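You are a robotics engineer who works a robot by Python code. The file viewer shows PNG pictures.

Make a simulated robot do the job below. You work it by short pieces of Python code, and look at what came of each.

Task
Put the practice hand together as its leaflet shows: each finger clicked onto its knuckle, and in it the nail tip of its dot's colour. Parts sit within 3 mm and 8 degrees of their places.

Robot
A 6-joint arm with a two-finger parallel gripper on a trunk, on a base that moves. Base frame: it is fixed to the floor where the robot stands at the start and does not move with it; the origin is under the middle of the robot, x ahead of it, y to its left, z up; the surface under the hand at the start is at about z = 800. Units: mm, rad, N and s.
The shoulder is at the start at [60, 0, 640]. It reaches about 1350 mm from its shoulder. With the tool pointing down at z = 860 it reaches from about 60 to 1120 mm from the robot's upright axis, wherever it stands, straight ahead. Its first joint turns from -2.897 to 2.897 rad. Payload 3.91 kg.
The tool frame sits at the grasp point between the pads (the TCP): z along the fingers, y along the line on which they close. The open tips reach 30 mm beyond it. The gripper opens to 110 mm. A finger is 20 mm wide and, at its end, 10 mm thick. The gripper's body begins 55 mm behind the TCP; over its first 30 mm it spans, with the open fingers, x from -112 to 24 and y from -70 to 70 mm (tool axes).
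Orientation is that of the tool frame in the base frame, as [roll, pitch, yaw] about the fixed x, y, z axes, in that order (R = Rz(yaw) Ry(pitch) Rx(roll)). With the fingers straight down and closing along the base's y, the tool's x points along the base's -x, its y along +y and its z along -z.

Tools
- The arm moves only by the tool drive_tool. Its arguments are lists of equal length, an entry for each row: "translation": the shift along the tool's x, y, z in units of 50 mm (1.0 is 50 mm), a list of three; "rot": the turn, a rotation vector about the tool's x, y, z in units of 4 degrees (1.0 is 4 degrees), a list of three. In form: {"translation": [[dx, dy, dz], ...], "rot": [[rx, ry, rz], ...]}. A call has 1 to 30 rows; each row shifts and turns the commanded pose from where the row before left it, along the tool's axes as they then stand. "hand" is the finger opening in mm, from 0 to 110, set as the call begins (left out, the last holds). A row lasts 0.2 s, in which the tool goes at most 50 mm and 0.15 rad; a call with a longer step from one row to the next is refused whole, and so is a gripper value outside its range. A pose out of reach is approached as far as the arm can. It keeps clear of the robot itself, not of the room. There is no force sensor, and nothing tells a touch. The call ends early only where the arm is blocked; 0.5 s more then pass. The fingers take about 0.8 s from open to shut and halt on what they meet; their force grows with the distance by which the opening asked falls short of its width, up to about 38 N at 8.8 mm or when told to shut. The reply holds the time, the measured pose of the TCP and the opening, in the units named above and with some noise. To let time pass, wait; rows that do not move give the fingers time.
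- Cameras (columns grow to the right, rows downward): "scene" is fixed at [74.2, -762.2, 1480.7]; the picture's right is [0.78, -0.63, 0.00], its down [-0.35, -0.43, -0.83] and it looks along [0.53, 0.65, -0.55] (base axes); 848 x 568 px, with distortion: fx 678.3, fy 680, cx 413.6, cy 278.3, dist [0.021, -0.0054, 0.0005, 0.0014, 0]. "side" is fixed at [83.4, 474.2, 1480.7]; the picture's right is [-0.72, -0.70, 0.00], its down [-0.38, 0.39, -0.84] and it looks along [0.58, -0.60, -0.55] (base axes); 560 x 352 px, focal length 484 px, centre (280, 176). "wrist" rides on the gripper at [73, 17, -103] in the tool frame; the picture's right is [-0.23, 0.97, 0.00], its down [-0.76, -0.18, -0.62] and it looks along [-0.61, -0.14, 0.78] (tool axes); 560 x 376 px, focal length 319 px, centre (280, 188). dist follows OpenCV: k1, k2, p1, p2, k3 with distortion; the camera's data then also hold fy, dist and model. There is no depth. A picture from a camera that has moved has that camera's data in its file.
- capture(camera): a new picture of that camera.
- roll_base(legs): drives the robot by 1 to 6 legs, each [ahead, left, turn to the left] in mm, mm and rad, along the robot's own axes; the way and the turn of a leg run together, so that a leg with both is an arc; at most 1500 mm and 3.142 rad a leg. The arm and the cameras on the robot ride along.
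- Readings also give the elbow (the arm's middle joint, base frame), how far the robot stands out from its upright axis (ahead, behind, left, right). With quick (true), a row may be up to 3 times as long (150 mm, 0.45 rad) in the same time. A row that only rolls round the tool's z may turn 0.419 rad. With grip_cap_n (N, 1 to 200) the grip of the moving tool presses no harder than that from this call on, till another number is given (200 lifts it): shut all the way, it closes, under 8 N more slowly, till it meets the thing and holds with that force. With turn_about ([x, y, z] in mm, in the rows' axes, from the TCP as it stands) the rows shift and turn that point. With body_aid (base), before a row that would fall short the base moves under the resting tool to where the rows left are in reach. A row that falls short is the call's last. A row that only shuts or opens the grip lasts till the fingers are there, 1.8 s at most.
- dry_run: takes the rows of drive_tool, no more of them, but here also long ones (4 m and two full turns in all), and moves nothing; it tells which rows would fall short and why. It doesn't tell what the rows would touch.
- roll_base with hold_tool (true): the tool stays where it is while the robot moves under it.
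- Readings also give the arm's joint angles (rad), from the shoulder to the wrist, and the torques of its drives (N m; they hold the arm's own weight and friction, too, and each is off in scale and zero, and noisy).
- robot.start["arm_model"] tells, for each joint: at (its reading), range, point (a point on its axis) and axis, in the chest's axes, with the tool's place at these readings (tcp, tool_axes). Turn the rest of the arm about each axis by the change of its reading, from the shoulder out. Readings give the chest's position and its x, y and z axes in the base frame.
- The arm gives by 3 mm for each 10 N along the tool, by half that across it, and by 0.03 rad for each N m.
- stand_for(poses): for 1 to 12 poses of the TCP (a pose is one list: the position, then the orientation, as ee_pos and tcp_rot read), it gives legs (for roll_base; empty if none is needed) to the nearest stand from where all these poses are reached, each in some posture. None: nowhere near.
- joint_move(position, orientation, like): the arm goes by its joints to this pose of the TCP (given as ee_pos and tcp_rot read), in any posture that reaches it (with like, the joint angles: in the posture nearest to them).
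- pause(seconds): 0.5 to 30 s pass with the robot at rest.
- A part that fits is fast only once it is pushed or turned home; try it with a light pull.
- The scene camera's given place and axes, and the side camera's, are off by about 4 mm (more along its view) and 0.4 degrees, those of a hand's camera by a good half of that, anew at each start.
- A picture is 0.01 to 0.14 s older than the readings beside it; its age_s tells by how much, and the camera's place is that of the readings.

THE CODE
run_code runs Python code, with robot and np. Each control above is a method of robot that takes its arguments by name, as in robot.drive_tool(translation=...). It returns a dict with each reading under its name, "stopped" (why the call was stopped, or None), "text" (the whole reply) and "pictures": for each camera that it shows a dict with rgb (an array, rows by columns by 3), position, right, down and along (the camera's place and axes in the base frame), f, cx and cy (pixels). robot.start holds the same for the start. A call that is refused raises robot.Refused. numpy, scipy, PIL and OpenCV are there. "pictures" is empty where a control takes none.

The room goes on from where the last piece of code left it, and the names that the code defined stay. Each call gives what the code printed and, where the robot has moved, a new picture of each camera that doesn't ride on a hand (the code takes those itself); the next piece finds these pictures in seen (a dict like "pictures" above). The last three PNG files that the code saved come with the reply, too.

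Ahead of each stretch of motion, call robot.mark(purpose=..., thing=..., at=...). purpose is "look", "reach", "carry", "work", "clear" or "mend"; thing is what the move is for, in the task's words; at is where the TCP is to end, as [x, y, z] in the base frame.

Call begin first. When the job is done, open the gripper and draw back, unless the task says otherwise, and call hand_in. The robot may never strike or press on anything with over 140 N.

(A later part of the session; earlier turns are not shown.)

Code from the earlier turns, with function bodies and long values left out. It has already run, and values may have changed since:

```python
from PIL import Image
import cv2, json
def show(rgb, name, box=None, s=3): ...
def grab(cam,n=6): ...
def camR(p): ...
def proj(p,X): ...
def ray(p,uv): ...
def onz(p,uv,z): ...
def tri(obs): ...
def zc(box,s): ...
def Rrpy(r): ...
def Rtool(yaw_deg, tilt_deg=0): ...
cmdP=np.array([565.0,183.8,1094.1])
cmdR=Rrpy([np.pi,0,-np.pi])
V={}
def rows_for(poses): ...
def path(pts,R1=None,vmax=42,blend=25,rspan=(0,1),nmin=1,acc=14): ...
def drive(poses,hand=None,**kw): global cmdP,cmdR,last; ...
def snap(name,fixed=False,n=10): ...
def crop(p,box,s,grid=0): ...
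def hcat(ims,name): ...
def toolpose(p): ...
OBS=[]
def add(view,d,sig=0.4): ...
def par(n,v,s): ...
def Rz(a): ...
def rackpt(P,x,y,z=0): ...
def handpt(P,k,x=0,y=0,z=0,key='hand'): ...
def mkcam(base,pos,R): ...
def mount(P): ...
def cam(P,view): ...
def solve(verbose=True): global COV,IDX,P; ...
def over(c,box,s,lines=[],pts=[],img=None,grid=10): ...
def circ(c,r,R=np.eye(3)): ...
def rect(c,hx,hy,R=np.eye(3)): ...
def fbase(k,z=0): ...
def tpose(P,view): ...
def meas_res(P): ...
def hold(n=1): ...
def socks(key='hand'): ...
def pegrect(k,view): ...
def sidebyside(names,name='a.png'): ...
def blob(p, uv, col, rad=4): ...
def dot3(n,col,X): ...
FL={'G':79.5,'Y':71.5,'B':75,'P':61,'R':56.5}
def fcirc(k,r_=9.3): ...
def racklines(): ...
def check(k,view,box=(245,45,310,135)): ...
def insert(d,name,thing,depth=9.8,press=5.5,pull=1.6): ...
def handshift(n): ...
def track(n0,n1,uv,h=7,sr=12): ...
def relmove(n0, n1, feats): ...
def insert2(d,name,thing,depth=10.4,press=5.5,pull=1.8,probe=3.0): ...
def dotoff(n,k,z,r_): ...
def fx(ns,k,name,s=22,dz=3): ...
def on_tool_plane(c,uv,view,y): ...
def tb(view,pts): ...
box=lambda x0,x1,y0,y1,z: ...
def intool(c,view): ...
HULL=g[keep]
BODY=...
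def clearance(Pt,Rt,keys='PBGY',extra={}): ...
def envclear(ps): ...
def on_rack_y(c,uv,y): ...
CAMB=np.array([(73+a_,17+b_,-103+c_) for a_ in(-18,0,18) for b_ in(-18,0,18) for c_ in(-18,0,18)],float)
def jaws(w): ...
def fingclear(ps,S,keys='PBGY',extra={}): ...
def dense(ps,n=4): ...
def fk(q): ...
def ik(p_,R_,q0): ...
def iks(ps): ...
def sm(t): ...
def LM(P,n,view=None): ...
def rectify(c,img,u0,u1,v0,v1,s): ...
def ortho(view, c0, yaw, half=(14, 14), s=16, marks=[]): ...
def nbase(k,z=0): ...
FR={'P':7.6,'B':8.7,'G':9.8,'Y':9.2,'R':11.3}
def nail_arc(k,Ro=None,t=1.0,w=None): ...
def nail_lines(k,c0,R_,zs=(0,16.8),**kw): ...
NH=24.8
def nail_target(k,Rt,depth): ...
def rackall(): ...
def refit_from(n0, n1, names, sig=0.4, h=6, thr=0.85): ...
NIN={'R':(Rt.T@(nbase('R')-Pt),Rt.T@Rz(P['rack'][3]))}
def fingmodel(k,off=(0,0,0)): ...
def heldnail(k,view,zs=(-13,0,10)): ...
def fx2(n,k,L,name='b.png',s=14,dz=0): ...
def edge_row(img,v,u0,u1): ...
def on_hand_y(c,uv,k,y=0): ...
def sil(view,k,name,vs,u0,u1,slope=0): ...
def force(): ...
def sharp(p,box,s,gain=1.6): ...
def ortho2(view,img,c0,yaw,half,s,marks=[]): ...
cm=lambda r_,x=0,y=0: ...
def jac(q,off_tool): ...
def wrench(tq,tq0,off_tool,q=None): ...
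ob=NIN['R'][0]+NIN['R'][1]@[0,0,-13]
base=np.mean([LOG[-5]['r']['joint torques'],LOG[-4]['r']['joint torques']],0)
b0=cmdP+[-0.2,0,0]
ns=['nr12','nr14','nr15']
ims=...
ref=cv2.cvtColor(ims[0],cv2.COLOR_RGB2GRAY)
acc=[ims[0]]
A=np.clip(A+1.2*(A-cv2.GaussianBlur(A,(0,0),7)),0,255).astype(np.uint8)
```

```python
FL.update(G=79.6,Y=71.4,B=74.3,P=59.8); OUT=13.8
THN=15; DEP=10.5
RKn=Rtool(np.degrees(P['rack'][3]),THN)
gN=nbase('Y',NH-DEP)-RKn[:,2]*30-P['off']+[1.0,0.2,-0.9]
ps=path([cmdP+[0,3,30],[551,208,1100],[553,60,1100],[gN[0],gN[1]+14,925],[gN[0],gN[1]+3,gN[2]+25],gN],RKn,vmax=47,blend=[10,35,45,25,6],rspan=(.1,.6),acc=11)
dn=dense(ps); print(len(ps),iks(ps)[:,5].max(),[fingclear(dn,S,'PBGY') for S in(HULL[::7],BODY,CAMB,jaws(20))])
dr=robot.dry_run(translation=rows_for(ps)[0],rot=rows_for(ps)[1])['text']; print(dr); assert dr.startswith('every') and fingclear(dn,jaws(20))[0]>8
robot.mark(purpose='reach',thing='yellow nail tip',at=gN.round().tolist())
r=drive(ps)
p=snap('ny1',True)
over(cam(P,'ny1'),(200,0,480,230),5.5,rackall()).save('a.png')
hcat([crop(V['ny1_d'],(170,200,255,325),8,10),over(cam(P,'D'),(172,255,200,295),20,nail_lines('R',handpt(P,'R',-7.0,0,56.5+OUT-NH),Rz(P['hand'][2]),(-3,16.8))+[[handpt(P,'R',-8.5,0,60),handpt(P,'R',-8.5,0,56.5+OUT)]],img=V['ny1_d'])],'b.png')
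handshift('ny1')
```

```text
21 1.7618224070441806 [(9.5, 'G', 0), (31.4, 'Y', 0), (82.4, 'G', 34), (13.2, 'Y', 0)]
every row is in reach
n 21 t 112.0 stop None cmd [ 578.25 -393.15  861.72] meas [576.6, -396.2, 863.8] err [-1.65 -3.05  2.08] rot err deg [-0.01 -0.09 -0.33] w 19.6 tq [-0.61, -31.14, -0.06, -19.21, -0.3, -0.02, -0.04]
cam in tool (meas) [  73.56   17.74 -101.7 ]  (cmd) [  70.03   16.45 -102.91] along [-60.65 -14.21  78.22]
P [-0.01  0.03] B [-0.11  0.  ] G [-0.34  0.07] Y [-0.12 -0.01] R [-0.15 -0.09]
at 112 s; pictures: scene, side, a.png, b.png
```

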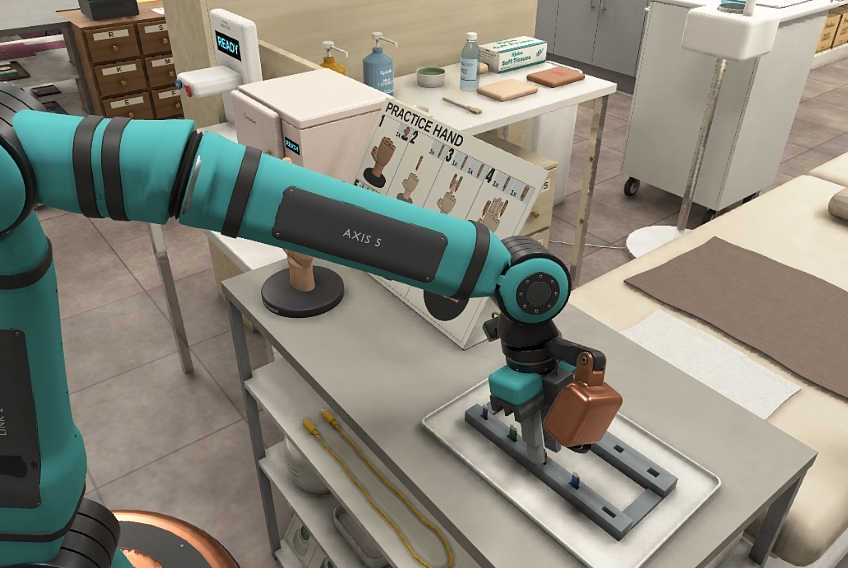

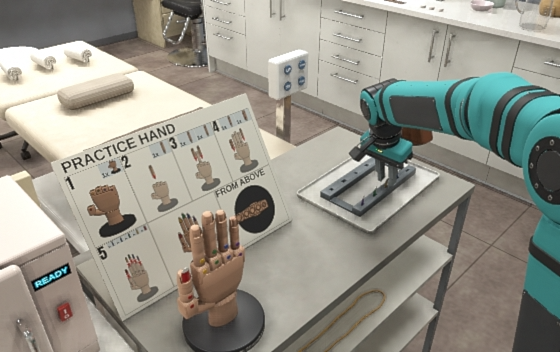

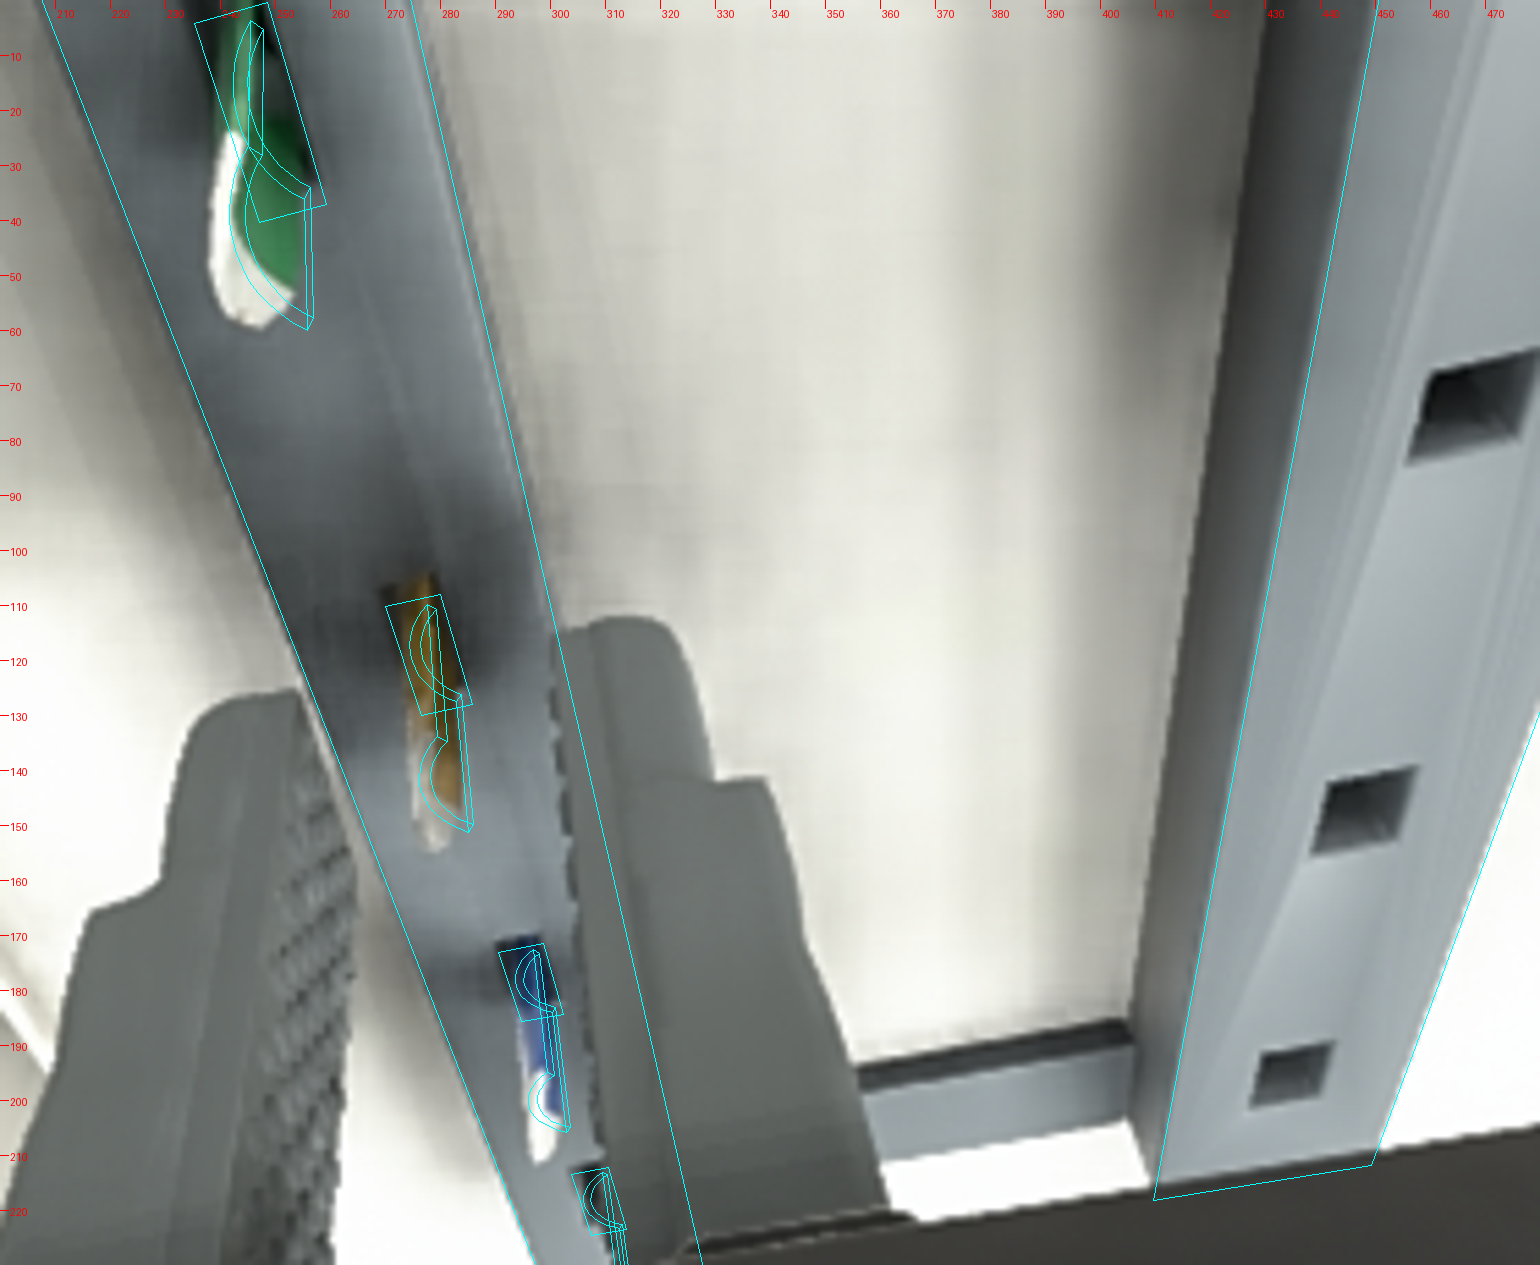

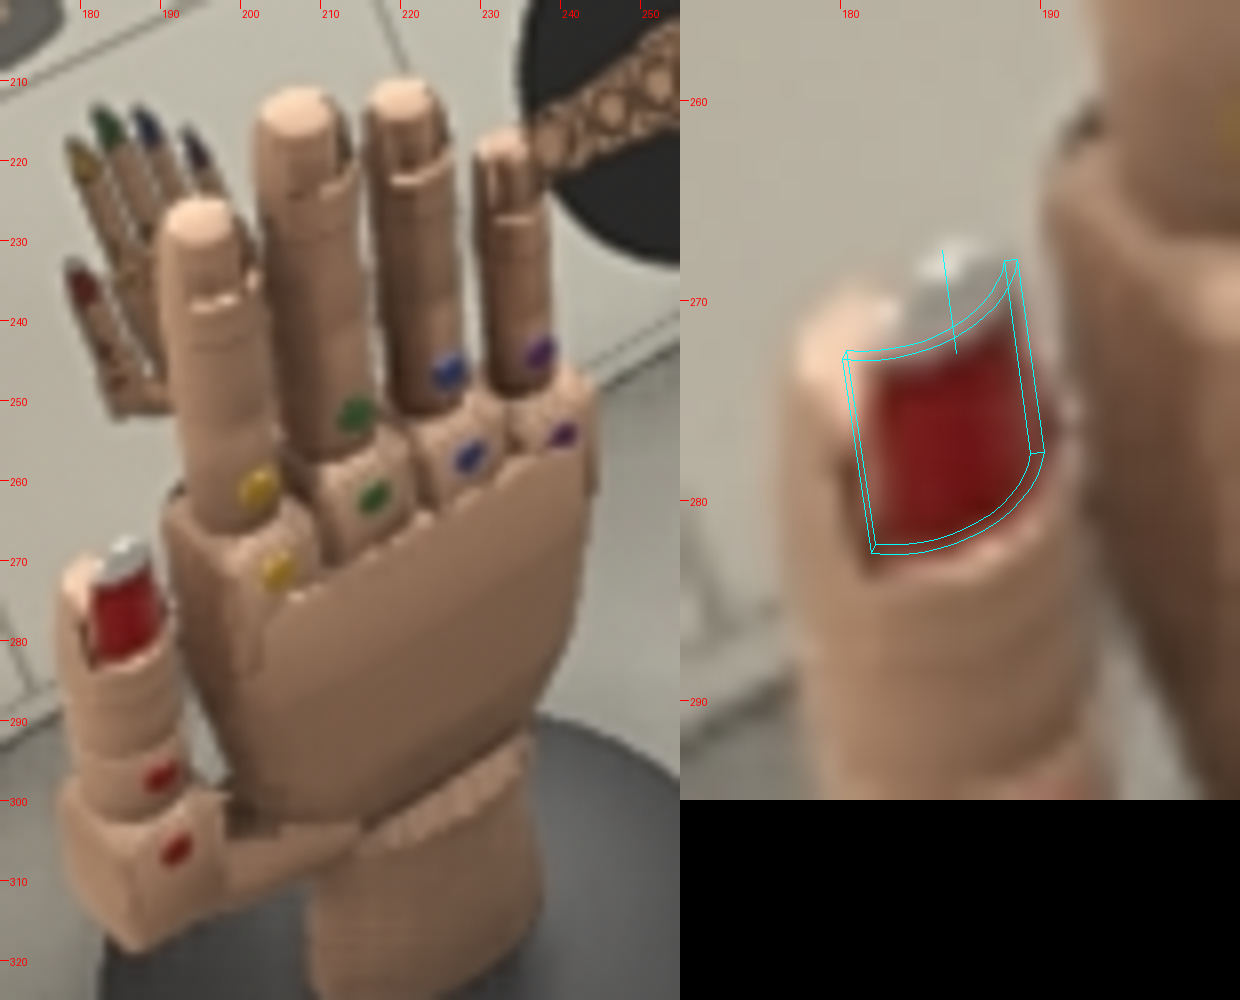

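```python
par('rhP',[9,8.3],2); par('v_ny1',np.zeros(6),[1.5]*3+[0.0007]*3)
add('ny1',dict(rPa=(460.0,67.5),rPd=(455.5,84.9),rYa=(441.1,142.5),rYb=(458.4,138.9),rYc=(454.5,152.9),rYd=(438.0,156.0),rGa=(429.3,191.5),rGb=(443.3,189.1),rGc=(440.4,199.6),rGd=(426.9,202.0),sYa=(268.9,106.9),sYb=(279.1,104.4),sBa=(289.8,171.5),sBb=(298.2,170.0),sRa=(303.5,212.2)),0.5)
solve(False)
def need(view,k): Pt,Rt=tpose(P,view); d=nbase(k,NH-DEP)-(Pt+Rt@[0,-0.2,30]); print('dev',P['v_'+view][:3],'need',d); return d
d=need('ny1','Y')
c_=d+[-0.5,-0.5,0.2]
r=drive([(cmdP+c_*0.7,cmdR),(cmdP+c_,cmdR)],hand=11)
p=snap('ny2')
refit_from('ny1','ny2',['rPa','rPd','rYa','rYb','rYc','rYd','rGa','rGb','rGc','rGd','sYa','sYb'])
d=need('ny2','Y')
hcat([crop(V['ny2'],(245,90,315,175),9,10),over(cam(P,'ny2'),(245,90,315,175),9,rackall())],'a.png')
```

```text
dev [ 0.09 -2.07 -0.05] need [-0.87  1.91  0.89]
n 2 t 112.8 stop None cmd [ 576.89 -391.75  862.81] meas [576.6, -393.5, 867.5] err [-0.29 -1.75  4.69] rot err deg [0.16 0.09 0.25] w 10.9 tq [0.01, -30.16, -0.46, -19.6, -0.24, 0.0, -0.06]
cam in tool (meas) [  74.93   17.52 -101.92]  (cmd) [  71.82   16.88 -106.2 ] along [-60.93 -14.06  78.05]
tracked ['rPa', 'rPd', 'rYa', 'rYb', 'rYc', 'rYd', 'rGa', 'rGb', 'rGc', 'rGd', 'sYa', 'sYb']
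dev [ 0.06 -0.15  1.23]
dev [ 0.06 -0.15  1.23] need [ 0.51 -1.42 -1.41]
at 113 s; pictures: scene, side, a.png
```

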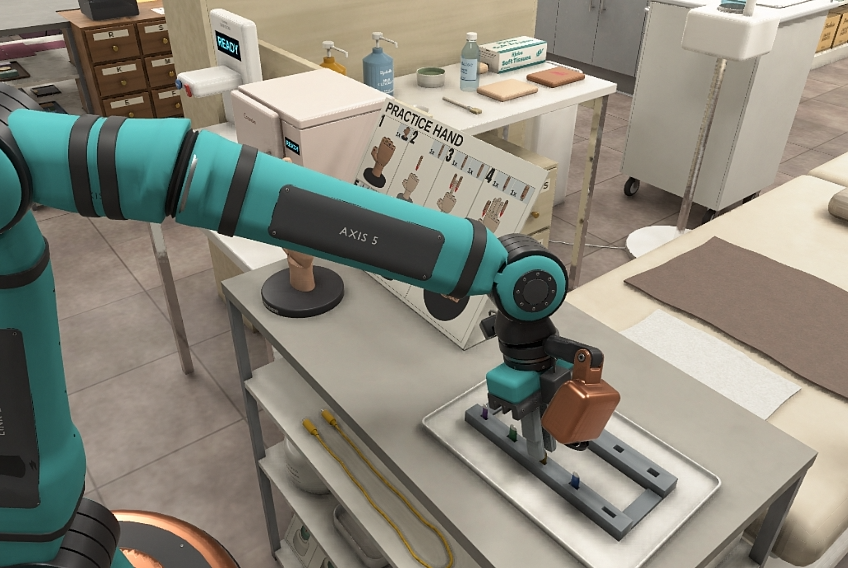

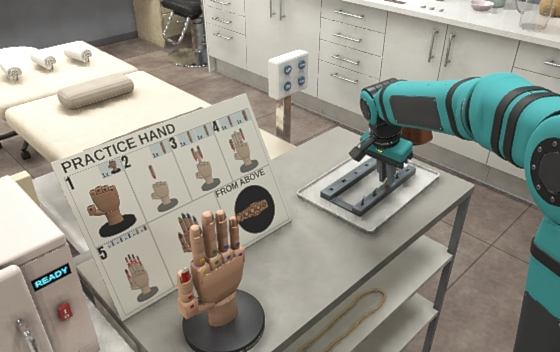

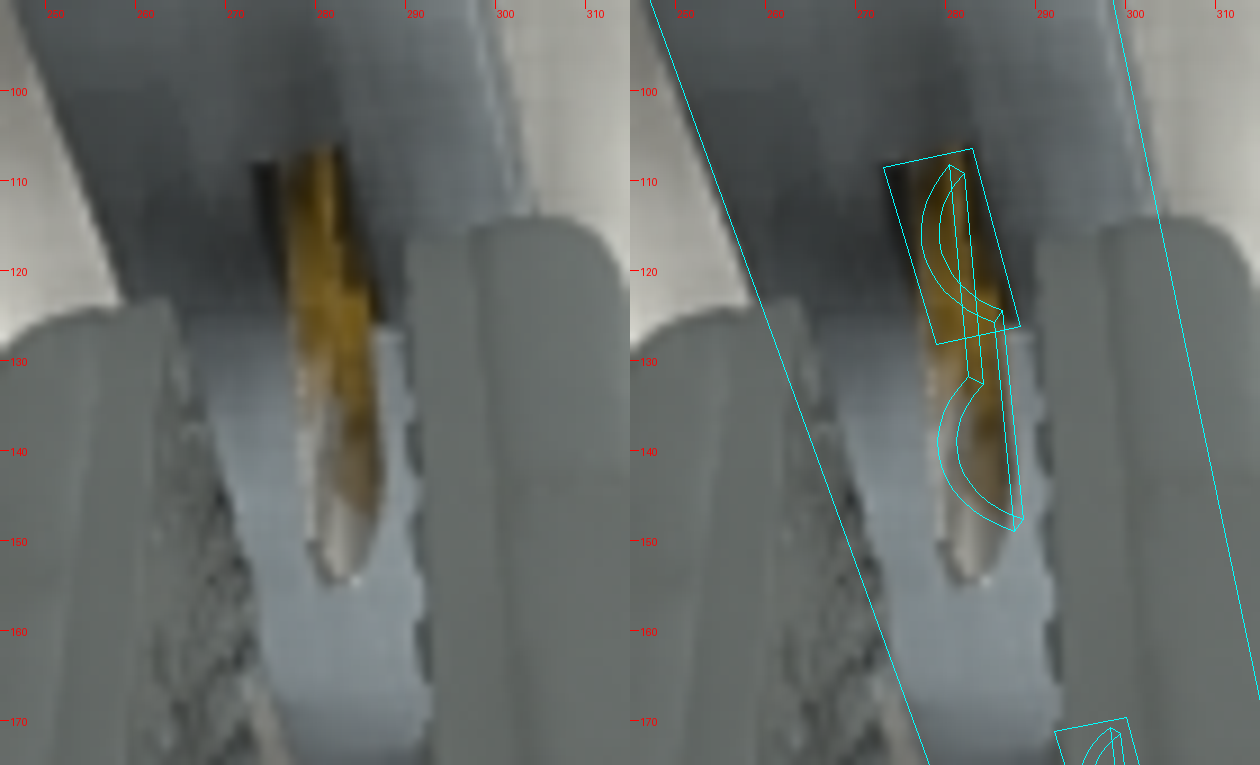

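```python
r=drive([(cmdP+[0.2,-0.7,-0.8],cmdR)]*3,hand=0)
p=snap('ny3')
refit_from('ny2','ny3',['rPa','rPd','rYa','rYb','rYc','rYd','rGa','rGb','rGc','rGd'])
d=need('ny3','Y')
Pt,Rt=tpose(P,'ny3'); NIN['Y']=(Rt.T@(nbase('Y')-Pt),Rt.T@Rz(P['rack'][3])); print(NIN['Y'][0])
hcat([crop(V['ny3'],(245,90,315,175),9,10),over(cam(P,'ny3'),(245,90,315,175),9,rackall())],'a.png')
```

```text
n 3 t 113.5 stop None cmd [ 577.09 -392.45  862.01] meas [577.0, -393.5, 867.4] err [-0.09 -1.05  5.39] rot err deg [ 0.1  -0.03  0.34] w 1.7 tq [1.13, -29.74, -0.11, -18.32, -0.46, 0.14, -0.1]
cam in tool (meas) [  74.57   17.74 -102.09]  (cmd) [  72.07   16.99 -107.2 ] along [-60.73 -14.23  78.16]
tracked ['rPa', 'rPd', 'rYa', 'rYb', 'rYc', 'rYd', 'rGa', 'rGb', 'rGc', 'rGd']
dev [0.27 0.4  1.98]
dev [0.27 0.4  1.98] need [ 0.07 -1.26 -1.31]
[ 2.79 -0.17 45.41]
at 114 s; pictures: scene, side, a.png
```

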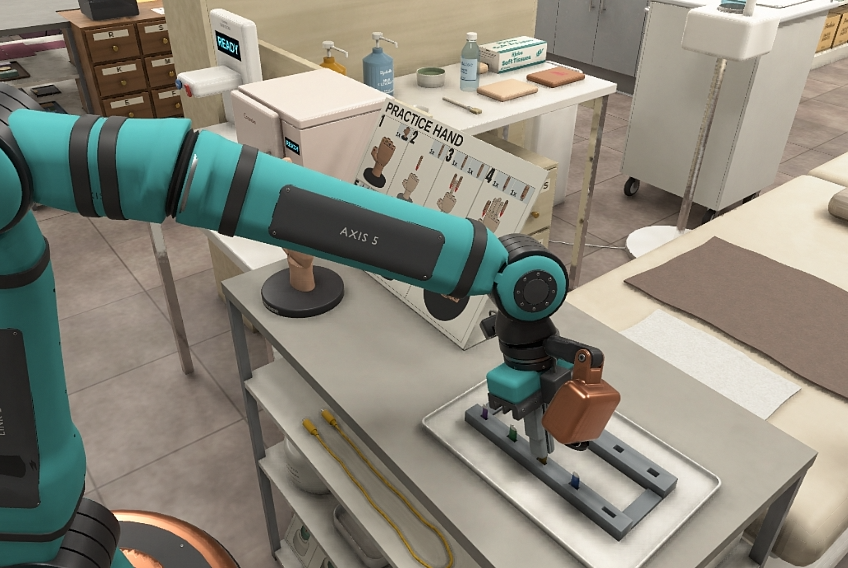

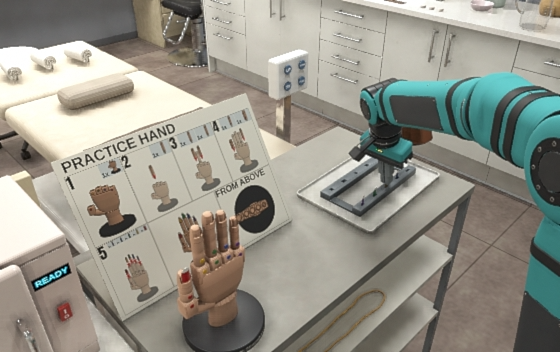

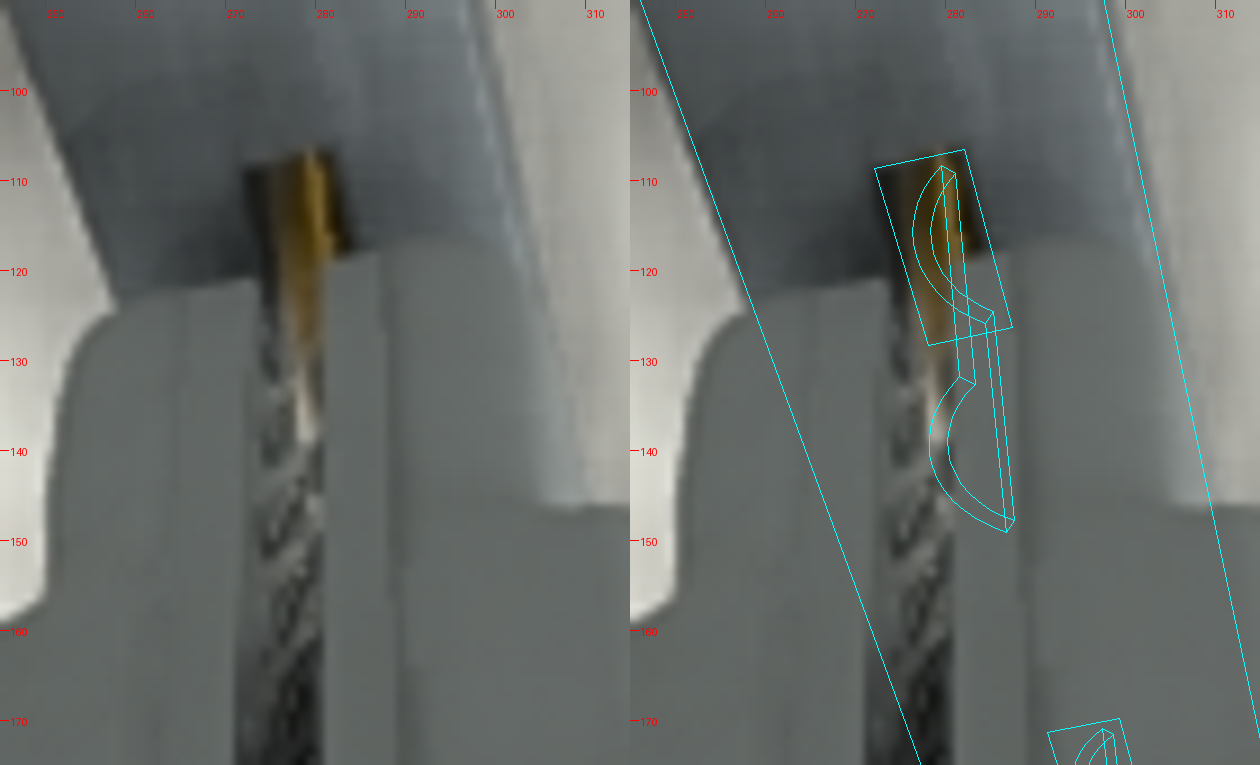

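```python
FR.update(Y=9.3,R=11.0); LB_=12.5
NC={'Y':-5.45,'G':-5.95,'B':-4.9,'P':-4.2}
def lipz(k): return FL[k]-14.2
def nail_cmd(k,Rt,x,y,h):
    # commanded TCP that puts the nail's lower edge h above the lip, (x,y) off its slot
    return handpt(P,k,NC[k]+x,y,lipz(k)+h+LB_)-Rt@NIN[k][0]-P['off']
RHn=Rtool(np.degrees(P['hand'][2]),THN)
hov=nail_cmd('Y',RHn,-1.8,-0.4,5); seatN=nail_cmd('Y',RHn,0,-0.4,-9.6)
def nailpts(k): return np.array([NIN[k][0]+NIN[k][1]@np.array([x,y,z]) for x in(-2,2) for y in(-6,0,6) for z in(-13,-6,0,10,24)])
ps=path([[cmdP[0],cmdP[1],925],[hov[0]-3,85,1128],[hov[0],hov[1]+1,1128],[hov[0],hov[1],1100],hov],RHn,vmax=47,blend=[25,40,22,8],rspan=(.15,.6),acc=9)
dn=dense(ps); print(len(ps),iks(ps)[:,5].max(),[fingclear(dn,S,'PBGYR') for S in(HULL[::7],BODY,CAMB,jaws(3))],fingclear(dn,nailpts('Y'),'PBG'))
print(np.array([q[0] for q in ps])[-7:]-hov)
dr=robot.dry_run(translation=rows_for(ps)[0],rot=rows_for(ps)[1])['text']; print(dr); assert dr.startswith('every')
robot.mark(purpose='carry',thing='yellow nail tip to the index finger',at=seatN.round().tolist())
r=drive(ps)
p=snap('ny4',True,20); base=np.array(r['joint torques'])
def slotmodel(k,off=(0,0,0)):
    c_=handpt(P,k,*off)+[0,0,lipz(k)]; a=np.linspace(np.radians(124),np.radians(236),25); Rh=Rz(P['hand'][2])
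    return [circ(c_,FR[k])]+[(c_+np.c_[r_*np.cos(a),r_*np.sin(a),0*a]@Rh.T,(255,255,0)) for r_ in(FR[k]-1.55,FR[k]-3.3)]
L=slotmodel('Y')+heldnail('Y','ny4',(-12.5,0))
hcat([crop(V['ny4'],(255,65,315,135),12,5),over(cam(P,'ny4'),(255,65,315,135),12,L)],'a.png')
fx2('ny4','Y',L,dz=-5)
```

```text
20 1.7641776508475462 [(91.0, 'G', 79), (85.8, 'G', 79), (102.1, 'B', 47), (10.4, 'G', 79)] (7.1, 'G', 70)
[[  -0.75 -125.53   30.75]
 [  -2.15  -80.75   43.16]
 [  -1.3   -38.92   45.36]
 [  -0.23   -6.26   42.78]
 [   0.      0.16   21.42]
 [   0.      0.      6.25]
 [   0.      0.      0.  ]]
every row is in reach
n 20 t 118.6 stop None cmd [ 548.87  176.25 1082.64] meas [549.1, 175.2, 1083.8] err [ 0.23 -1.05  1.16] rot err deg [-0.08 -0.2   0.13] w 1.7 tq [0.48, -20.44, -0.18, -19.35, -0.41, 0.39, -0.06]
cam in tool (meas) [  73.1    16.34 -102.99]  (cmd) [  71.94   16.12 -103.82] along [-60.81 -14.08  78.13]
at 119 s; pictures: scene, side, a.png, b.png
```

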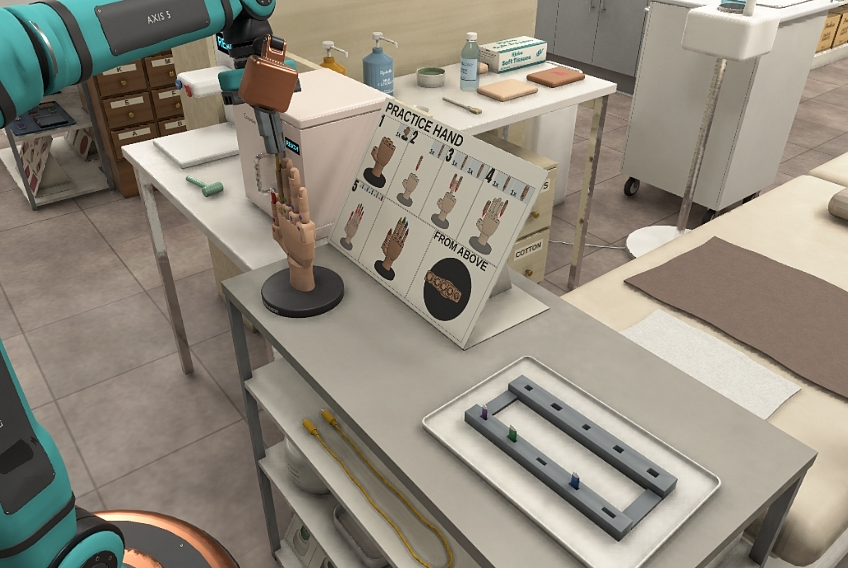

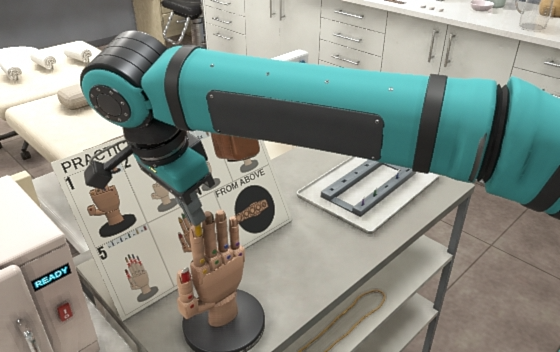

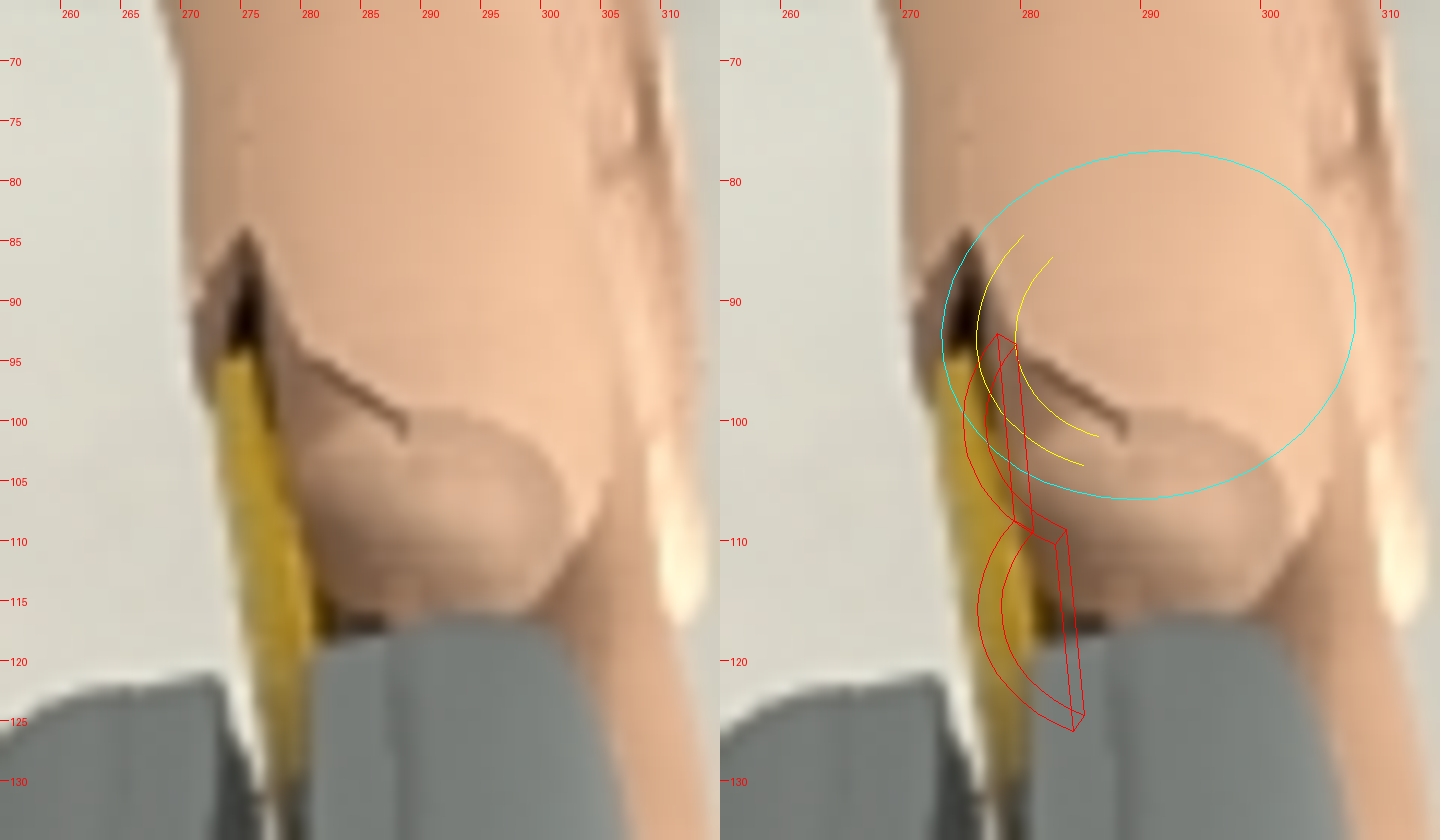

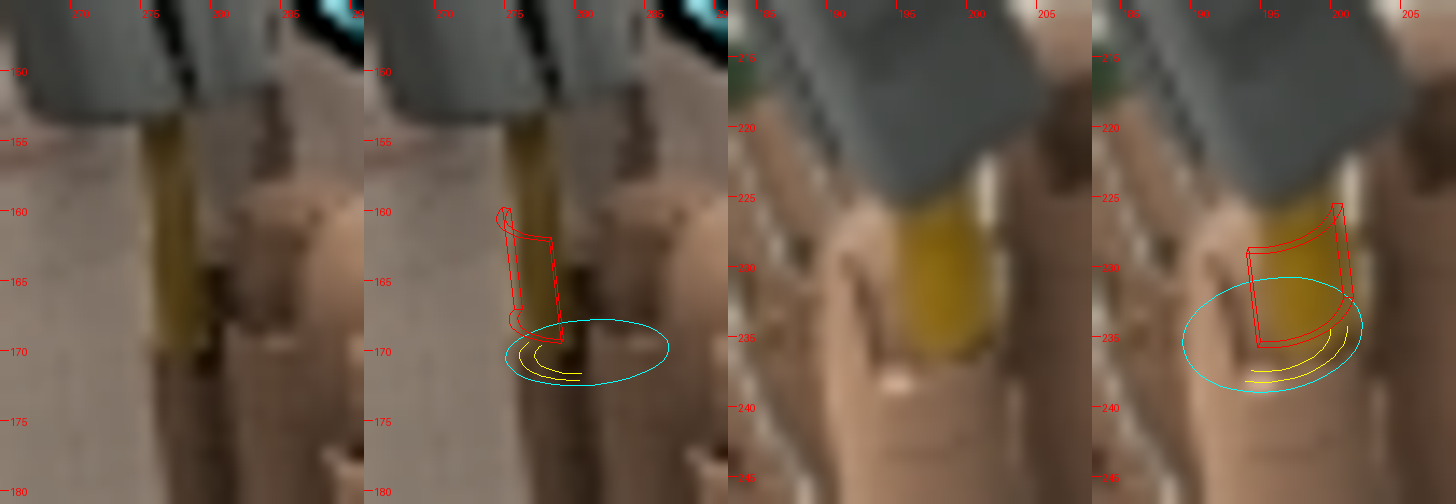

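```python
import inspect
print(V['ny4'].keys())
show(V['ny4']['rgb'],'a.png',None,2)
```

```text
dict_keys(['position', 'right', 'down', 'along', 'f', 'cx', 'cy', 'age_s', 'rgb', 'std', 'cmdP', 'cmdR', 'ee', 'eR', 'q', 'width', 'Rm'])
at 119 s; pictures: a.png
```

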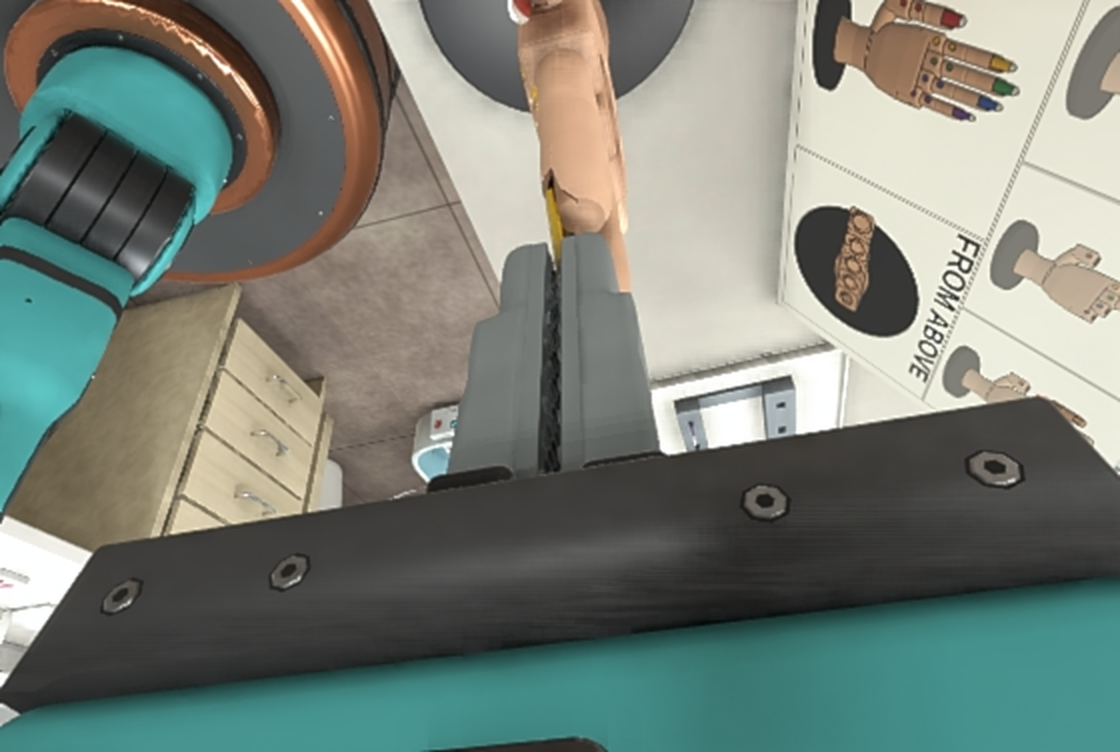

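```python
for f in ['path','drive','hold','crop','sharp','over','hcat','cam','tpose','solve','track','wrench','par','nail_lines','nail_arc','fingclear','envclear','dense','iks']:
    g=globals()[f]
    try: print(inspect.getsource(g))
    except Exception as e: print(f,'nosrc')
print([ (o[0],o[1],o[2]) for o in OBS if o[0].startswith('n')][-60:])
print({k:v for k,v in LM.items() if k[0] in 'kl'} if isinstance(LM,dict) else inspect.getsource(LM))
print('v_ny4' in P)
hcat([sharp(V['ny4'],(258,72,312,128),14)],'a.png')
```

```text
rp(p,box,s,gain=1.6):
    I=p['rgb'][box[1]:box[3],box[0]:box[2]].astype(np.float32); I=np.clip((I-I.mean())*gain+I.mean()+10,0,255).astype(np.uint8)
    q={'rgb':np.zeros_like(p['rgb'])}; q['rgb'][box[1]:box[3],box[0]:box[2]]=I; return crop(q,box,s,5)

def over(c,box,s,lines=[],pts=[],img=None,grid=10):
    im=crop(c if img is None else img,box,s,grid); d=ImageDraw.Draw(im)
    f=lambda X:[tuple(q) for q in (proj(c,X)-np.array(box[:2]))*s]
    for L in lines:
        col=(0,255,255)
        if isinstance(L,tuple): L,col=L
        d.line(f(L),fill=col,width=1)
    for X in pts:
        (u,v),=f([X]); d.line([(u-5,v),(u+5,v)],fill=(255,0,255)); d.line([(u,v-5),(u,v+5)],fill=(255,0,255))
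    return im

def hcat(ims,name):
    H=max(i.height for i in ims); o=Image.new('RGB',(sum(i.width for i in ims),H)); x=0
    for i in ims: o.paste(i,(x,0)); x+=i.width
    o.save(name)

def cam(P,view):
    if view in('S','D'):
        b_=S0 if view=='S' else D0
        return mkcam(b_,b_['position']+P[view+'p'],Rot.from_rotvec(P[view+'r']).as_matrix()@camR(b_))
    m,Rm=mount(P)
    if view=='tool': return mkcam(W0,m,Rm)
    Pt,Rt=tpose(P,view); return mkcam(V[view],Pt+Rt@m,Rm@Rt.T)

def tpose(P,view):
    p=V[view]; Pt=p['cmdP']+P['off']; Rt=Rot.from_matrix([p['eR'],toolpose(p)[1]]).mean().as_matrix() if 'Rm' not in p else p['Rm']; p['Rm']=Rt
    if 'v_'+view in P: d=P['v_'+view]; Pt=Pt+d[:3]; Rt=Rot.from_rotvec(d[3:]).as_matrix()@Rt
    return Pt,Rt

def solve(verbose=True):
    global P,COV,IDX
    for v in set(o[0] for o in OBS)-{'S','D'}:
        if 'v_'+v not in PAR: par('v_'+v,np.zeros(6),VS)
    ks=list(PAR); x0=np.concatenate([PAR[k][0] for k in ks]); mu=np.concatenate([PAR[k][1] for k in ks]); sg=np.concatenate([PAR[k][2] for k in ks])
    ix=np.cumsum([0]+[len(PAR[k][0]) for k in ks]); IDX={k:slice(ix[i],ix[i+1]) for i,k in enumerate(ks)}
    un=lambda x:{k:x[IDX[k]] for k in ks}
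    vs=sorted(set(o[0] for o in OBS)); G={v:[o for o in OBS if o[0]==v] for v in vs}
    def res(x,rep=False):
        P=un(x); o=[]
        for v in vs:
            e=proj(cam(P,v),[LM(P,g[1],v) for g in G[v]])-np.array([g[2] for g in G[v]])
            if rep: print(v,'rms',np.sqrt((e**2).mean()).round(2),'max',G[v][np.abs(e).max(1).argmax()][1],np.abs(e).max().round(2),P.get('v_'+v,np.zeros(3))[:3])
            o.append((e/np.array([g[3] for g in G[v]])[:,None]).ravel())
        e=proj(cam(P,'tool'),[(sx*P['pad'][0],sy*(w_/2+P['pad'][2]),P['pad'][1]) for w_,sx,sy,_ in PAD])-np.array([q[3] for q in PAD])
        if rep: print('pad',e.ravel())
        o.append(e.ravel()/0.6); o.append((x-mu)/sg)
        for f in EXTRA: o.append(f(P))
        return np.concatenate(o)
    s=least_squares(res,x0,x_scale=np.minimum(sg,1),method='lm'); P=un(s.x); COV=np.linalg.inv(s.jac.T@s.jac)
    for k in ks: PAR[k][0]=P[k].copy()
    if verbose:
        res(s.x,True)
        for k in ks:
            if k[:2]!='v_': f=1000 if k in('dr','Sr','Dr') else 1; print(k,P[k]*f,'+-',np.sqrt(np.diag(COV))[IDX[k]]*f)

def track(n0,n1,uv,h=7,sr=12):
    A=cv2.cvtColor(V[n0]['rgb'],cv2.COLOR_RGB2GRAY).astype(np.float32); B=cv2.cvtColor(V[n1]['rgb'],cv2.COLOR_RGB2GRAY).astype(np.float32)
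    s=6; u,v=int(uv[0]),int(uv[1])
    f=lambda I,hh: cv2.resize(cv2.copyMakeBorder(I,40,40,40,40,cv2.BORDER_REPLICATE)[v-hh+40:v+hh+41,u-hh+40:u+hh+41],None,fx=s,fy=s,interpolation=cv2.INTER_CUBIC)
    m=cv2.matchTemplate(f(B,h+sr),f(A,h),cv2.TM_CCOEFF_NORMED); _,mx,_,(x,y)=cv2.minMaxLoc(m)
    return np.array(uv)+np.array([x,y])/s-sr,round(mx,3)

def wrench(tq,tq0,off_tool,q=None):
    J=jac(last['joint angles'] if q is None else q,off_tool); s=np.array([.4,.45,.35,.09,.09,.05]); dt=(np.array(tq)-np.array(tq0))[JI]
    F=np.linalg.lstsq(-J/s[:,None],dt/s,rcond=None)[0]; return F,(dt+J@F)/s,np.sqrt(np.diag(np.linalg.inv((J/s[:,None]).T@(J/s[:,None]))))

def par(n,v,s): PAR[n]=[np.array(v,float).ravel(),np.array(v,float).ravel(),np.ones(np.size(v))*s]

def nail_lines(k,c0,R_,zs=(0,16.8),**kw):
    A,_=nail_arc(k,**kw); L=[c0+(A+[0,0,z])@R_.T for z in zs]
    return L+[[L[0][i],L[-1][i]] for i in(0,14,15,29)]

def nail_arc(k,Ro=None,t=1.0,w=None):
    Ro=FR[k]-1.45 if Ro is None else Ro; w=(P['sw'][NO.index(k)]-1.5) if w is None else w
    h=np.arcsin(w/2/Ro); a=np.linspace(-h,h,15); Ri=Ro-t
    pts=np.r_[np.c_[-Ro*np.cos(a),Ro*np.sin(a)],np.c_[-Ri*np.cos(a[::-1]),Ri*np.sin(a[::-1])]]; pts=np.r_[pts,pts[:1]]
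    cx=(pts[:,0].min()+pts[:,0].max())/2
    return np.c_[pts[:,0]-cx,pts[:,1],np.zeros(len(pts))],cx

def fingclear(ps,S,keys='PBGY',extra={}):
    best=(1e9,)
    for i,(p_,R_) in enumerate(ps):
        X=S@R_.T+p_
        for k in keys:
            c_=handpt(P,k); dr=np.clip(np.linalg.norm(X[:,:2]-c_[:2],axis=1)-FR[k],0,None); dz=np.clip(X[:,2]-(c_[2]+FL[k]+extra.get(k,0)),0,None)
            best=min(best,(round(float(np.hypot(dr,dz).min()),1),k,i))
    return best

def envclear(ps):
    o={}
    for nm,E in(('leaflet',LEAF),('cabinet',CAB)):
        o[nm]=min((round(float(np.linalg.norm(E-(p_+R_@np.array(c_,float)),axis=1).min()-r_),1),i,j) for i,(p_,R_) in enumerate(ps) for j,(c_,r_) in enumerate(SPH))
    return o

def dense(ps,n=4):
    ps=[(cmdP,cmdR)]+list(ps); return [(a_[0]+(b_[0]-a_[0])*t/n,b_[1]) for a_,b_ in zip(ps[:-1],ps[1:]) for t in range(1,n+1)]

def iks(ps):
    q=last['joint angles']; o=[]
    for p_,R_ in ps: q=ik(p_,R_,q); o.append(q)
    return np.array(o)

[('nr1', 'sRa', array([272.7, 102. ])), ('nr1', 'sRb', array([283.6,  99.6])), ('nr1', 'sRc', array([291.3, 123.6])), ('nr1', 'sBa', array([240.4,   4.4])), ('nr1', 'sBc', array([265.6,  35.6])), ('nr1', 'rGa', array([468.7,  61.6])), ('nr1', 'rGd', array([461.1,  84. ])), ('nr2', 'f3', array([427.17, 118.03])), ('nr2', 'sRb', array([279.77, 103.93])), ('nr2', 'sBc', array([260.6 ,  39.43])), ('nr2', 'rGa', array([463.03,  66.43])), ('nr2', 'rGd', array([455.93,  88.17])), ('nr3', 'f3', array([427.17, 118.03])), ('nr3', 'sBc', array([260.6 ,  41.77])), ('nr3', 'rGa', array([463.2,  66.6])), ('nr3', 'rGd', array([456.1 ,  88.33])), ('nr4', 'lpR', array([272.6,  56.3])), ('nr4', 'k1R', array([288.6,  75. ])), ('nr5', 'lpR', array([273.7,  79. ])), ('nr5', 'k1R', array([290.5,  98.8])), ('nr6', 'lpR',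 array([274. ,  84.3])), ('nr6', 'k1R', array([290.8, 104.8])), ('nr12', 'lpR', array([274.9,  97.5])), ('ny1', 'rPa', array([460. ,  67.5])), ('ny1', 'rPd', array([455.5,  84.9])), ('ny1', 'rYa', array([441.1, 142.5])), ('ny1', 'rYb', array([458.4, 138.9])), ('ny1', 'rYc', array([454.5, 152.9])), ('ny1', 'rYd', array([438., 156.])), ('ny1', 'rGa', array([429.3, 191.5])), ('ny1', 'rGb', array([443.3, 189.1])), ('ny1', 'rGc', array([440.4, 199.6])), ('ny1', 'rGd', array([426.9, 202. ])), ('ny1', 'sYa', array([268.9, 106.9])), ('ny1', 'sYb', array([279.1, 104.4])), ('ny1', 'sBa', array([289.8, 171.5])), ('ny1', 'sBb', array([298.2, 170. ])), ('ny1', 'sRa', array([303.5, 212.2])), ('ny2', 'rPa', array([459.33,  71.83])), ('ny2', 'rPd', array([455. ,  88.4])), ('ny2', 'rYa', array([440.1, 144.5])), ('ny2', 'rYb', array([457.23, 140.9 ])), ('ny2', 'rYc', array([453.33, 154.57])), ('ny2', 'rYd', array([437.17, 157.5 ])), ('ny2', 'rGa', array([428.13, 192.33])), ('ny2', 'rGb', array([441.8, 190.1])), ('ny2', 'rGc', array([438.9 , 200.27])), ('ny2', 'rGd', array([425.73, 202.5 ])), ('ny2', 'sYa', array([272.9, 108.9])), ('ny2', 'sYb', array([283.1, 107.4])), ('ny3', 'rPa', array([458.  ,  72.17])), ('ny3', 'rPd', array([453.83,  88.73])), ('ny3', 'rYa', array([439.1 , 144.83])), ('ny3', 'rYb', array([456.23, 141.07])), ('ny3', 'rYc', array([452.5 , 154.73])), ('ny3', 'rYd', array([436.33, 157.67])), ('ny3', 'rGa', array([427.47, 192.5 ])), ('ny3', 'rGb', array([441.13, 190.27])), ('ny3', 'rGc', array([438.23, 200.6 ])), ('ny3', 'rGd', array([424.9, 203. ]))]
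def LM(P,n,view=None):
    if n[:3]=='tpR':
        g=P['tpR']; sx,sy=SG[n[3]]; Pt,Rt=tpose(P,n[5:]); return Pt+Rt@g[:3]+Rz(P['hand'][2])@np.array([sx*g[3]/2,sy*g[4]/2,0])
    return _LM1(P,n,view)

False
at 119 s; pictures: a.png
```

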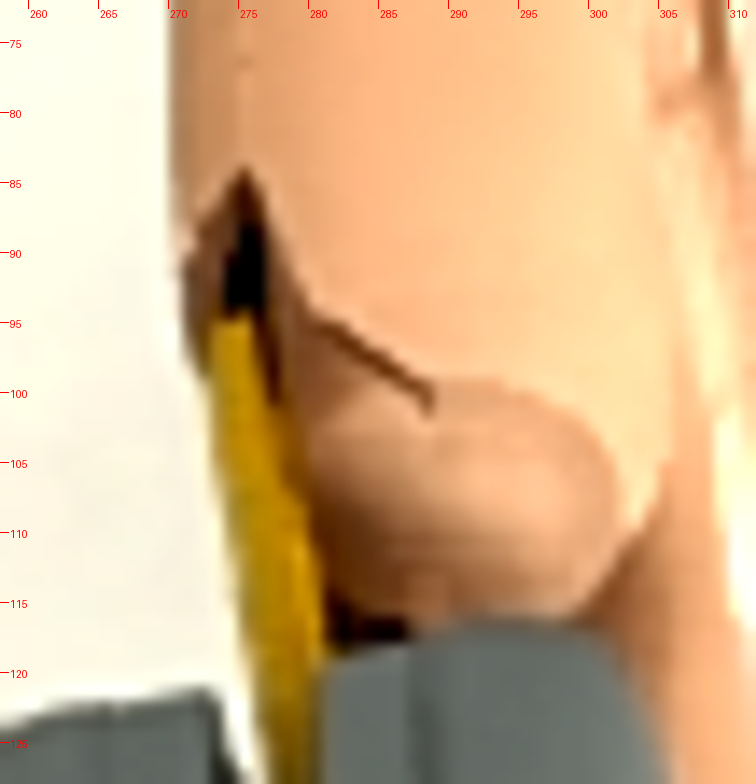

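```python
print([(o[0],o[1],o[2]) for o in OBS if o[1] in('lpY','k1Y','k2Y')])
for nm in('lpY','k1Y','k2Y'):
    print(nm,LM(P,nm),proj(cam(P,'ny4'),LM(P,nm)), LM(P,nm)-handpt(P,'Y'))
c=cam(P,'ny4')
for d in np.eye(3): print(d, proj(c,LM(P,'lpY')+d)-proj(c,LM(P,'lpY')))
fx2('ny4','Y',heldnail('Y','ny4')+slotmodel('Y'),'b.png',14,-6)
hcat([over(c,(258,72,312,128),14,heldnail('Y','ny4')+slotmodel('Y'),[LM(P,'lpY'),LM(P,'k1Y'),LM(P,'k2Y')],img=V['ny4'],grid=5)],'a.png')
```

```text
[('y5', 'k1Y', array([276. , 176.6])), ('y5', 'lpY', array([261.7, 155. ])), ('y5', 'k2Y', array([282., 196.])), ('b3', 'k1Y', array([245.1,  38.7])), ('b3', 'k2Y', array([253.9,  67.3]))]
lpY [ 549.26  173.89 1022.89] [[277.92  84.99]] [-5.18  7.2  57.78]
k1Y [ 554.49  170.58 1035.29] [[291.06 102.48]] [ 0.05  3.89 70.17]
k2Y [ 554.21  160.79 1035.33] [[294.97 117.  ]] [-0.23 -5.89 70.21]
[1. 0. 0.] [[ 1.84 -0.51]]
[0. 1. 0.] [[-0.52 -1.57]]
[0. 0. 1.] [[0.11 1.16]]
at 119 s; pictures: b.png, a.png
```

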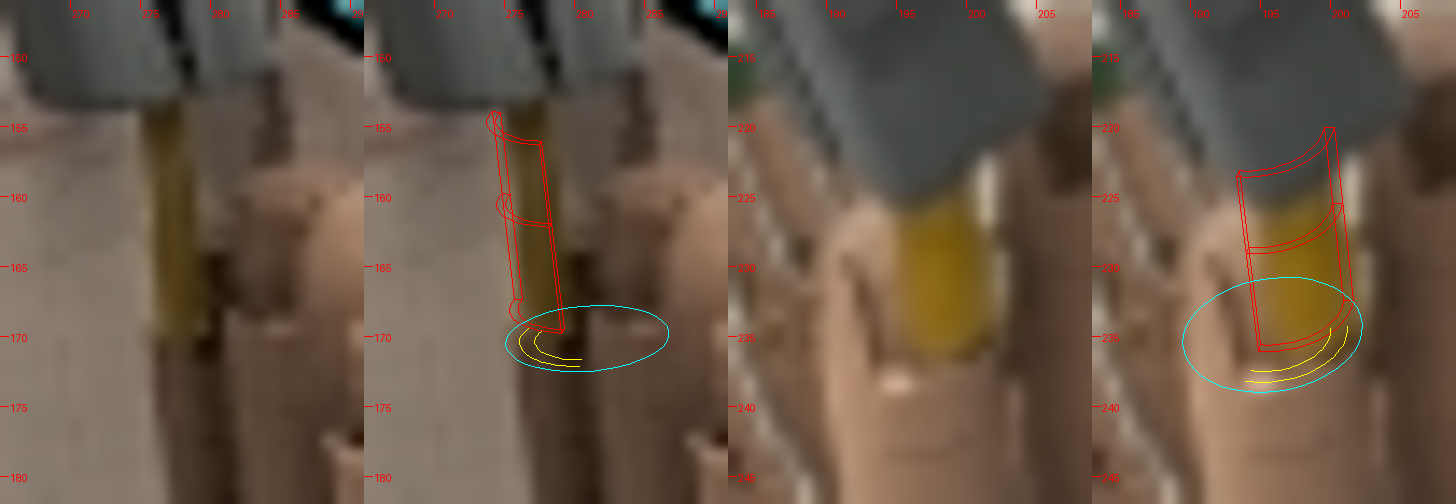

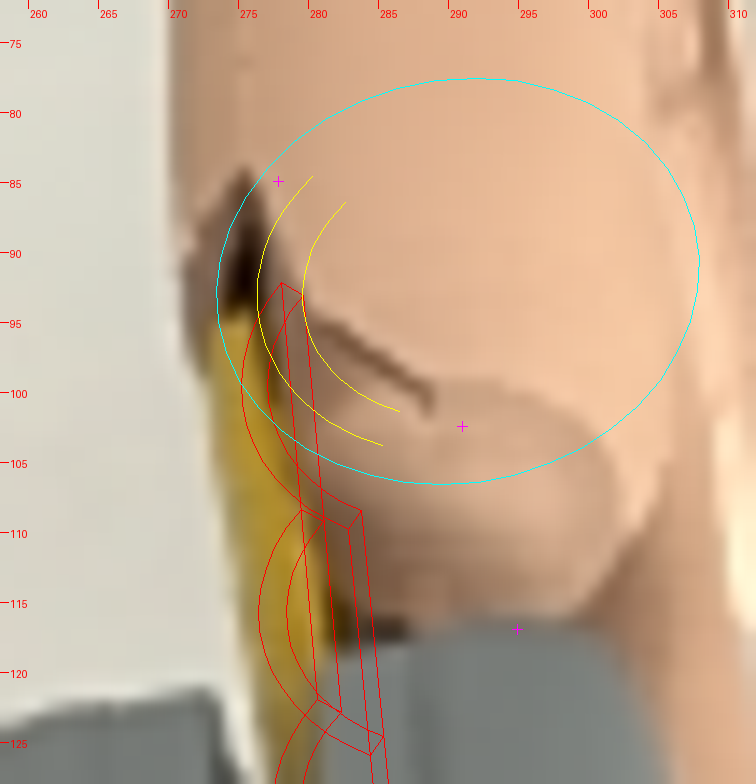

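```python
add('ny4',{'lpY':(275.5,84.0),'k1Y':(288.7,101.6)},0.5); par('v_ny4',np.zeros(6),[1.5]*3+[0.0007]*3); solve(False); print(P['v_ny4'][:3])
robot.mark(purpose='carry',thing='yellow nail tip',at=[float(x) for x in seatN])
drive(path([cmdP+[1.6,0.8,-2.6]],nmin=2))
snap('ny5',True)
ob=NIN['Y'][0]+NIN['Y'][1]@np.array([0,0,-13.])
print(wrench(last['joint torques'],base,ob)[0])
refit_from('ny4','ny5',['lpY','k1Y'],h=5,thr=0.8)
fx2('ny5','Y',heldnail('Y','ny5')+slotmodel('Y'),'b.png',14,-6)
hcat([sharp(V['ny5'],(258,72,312,128),14)],'a.png')
```

```text
[ 0.94 -0.83 -0.12]
n 2 t 119.4 stop None cmd [ 550.47  177.05 1080.04] meas [550.4, 175.5, 1082.1] err [-0.07 -1.55  2.06] rot err deg [-0.18  0.04 -0.05] w 1.7 tq [0.05, -19.06, -0.12, -19.6, -0.64, 0.04, 0.0]
cam in tool (meas) [  73.23   17.31 -102.36]  (cmd) [  71.52   17.44 -103.71] along [-60.7  -13.88  78.26]
[-1.64  0.03  0.46]
tracked ['lpY', 'k1Y']
dev [ 0.69 -0.66 -0.12]
at 119 s; pictures: scene, side, b.png, a.png
```

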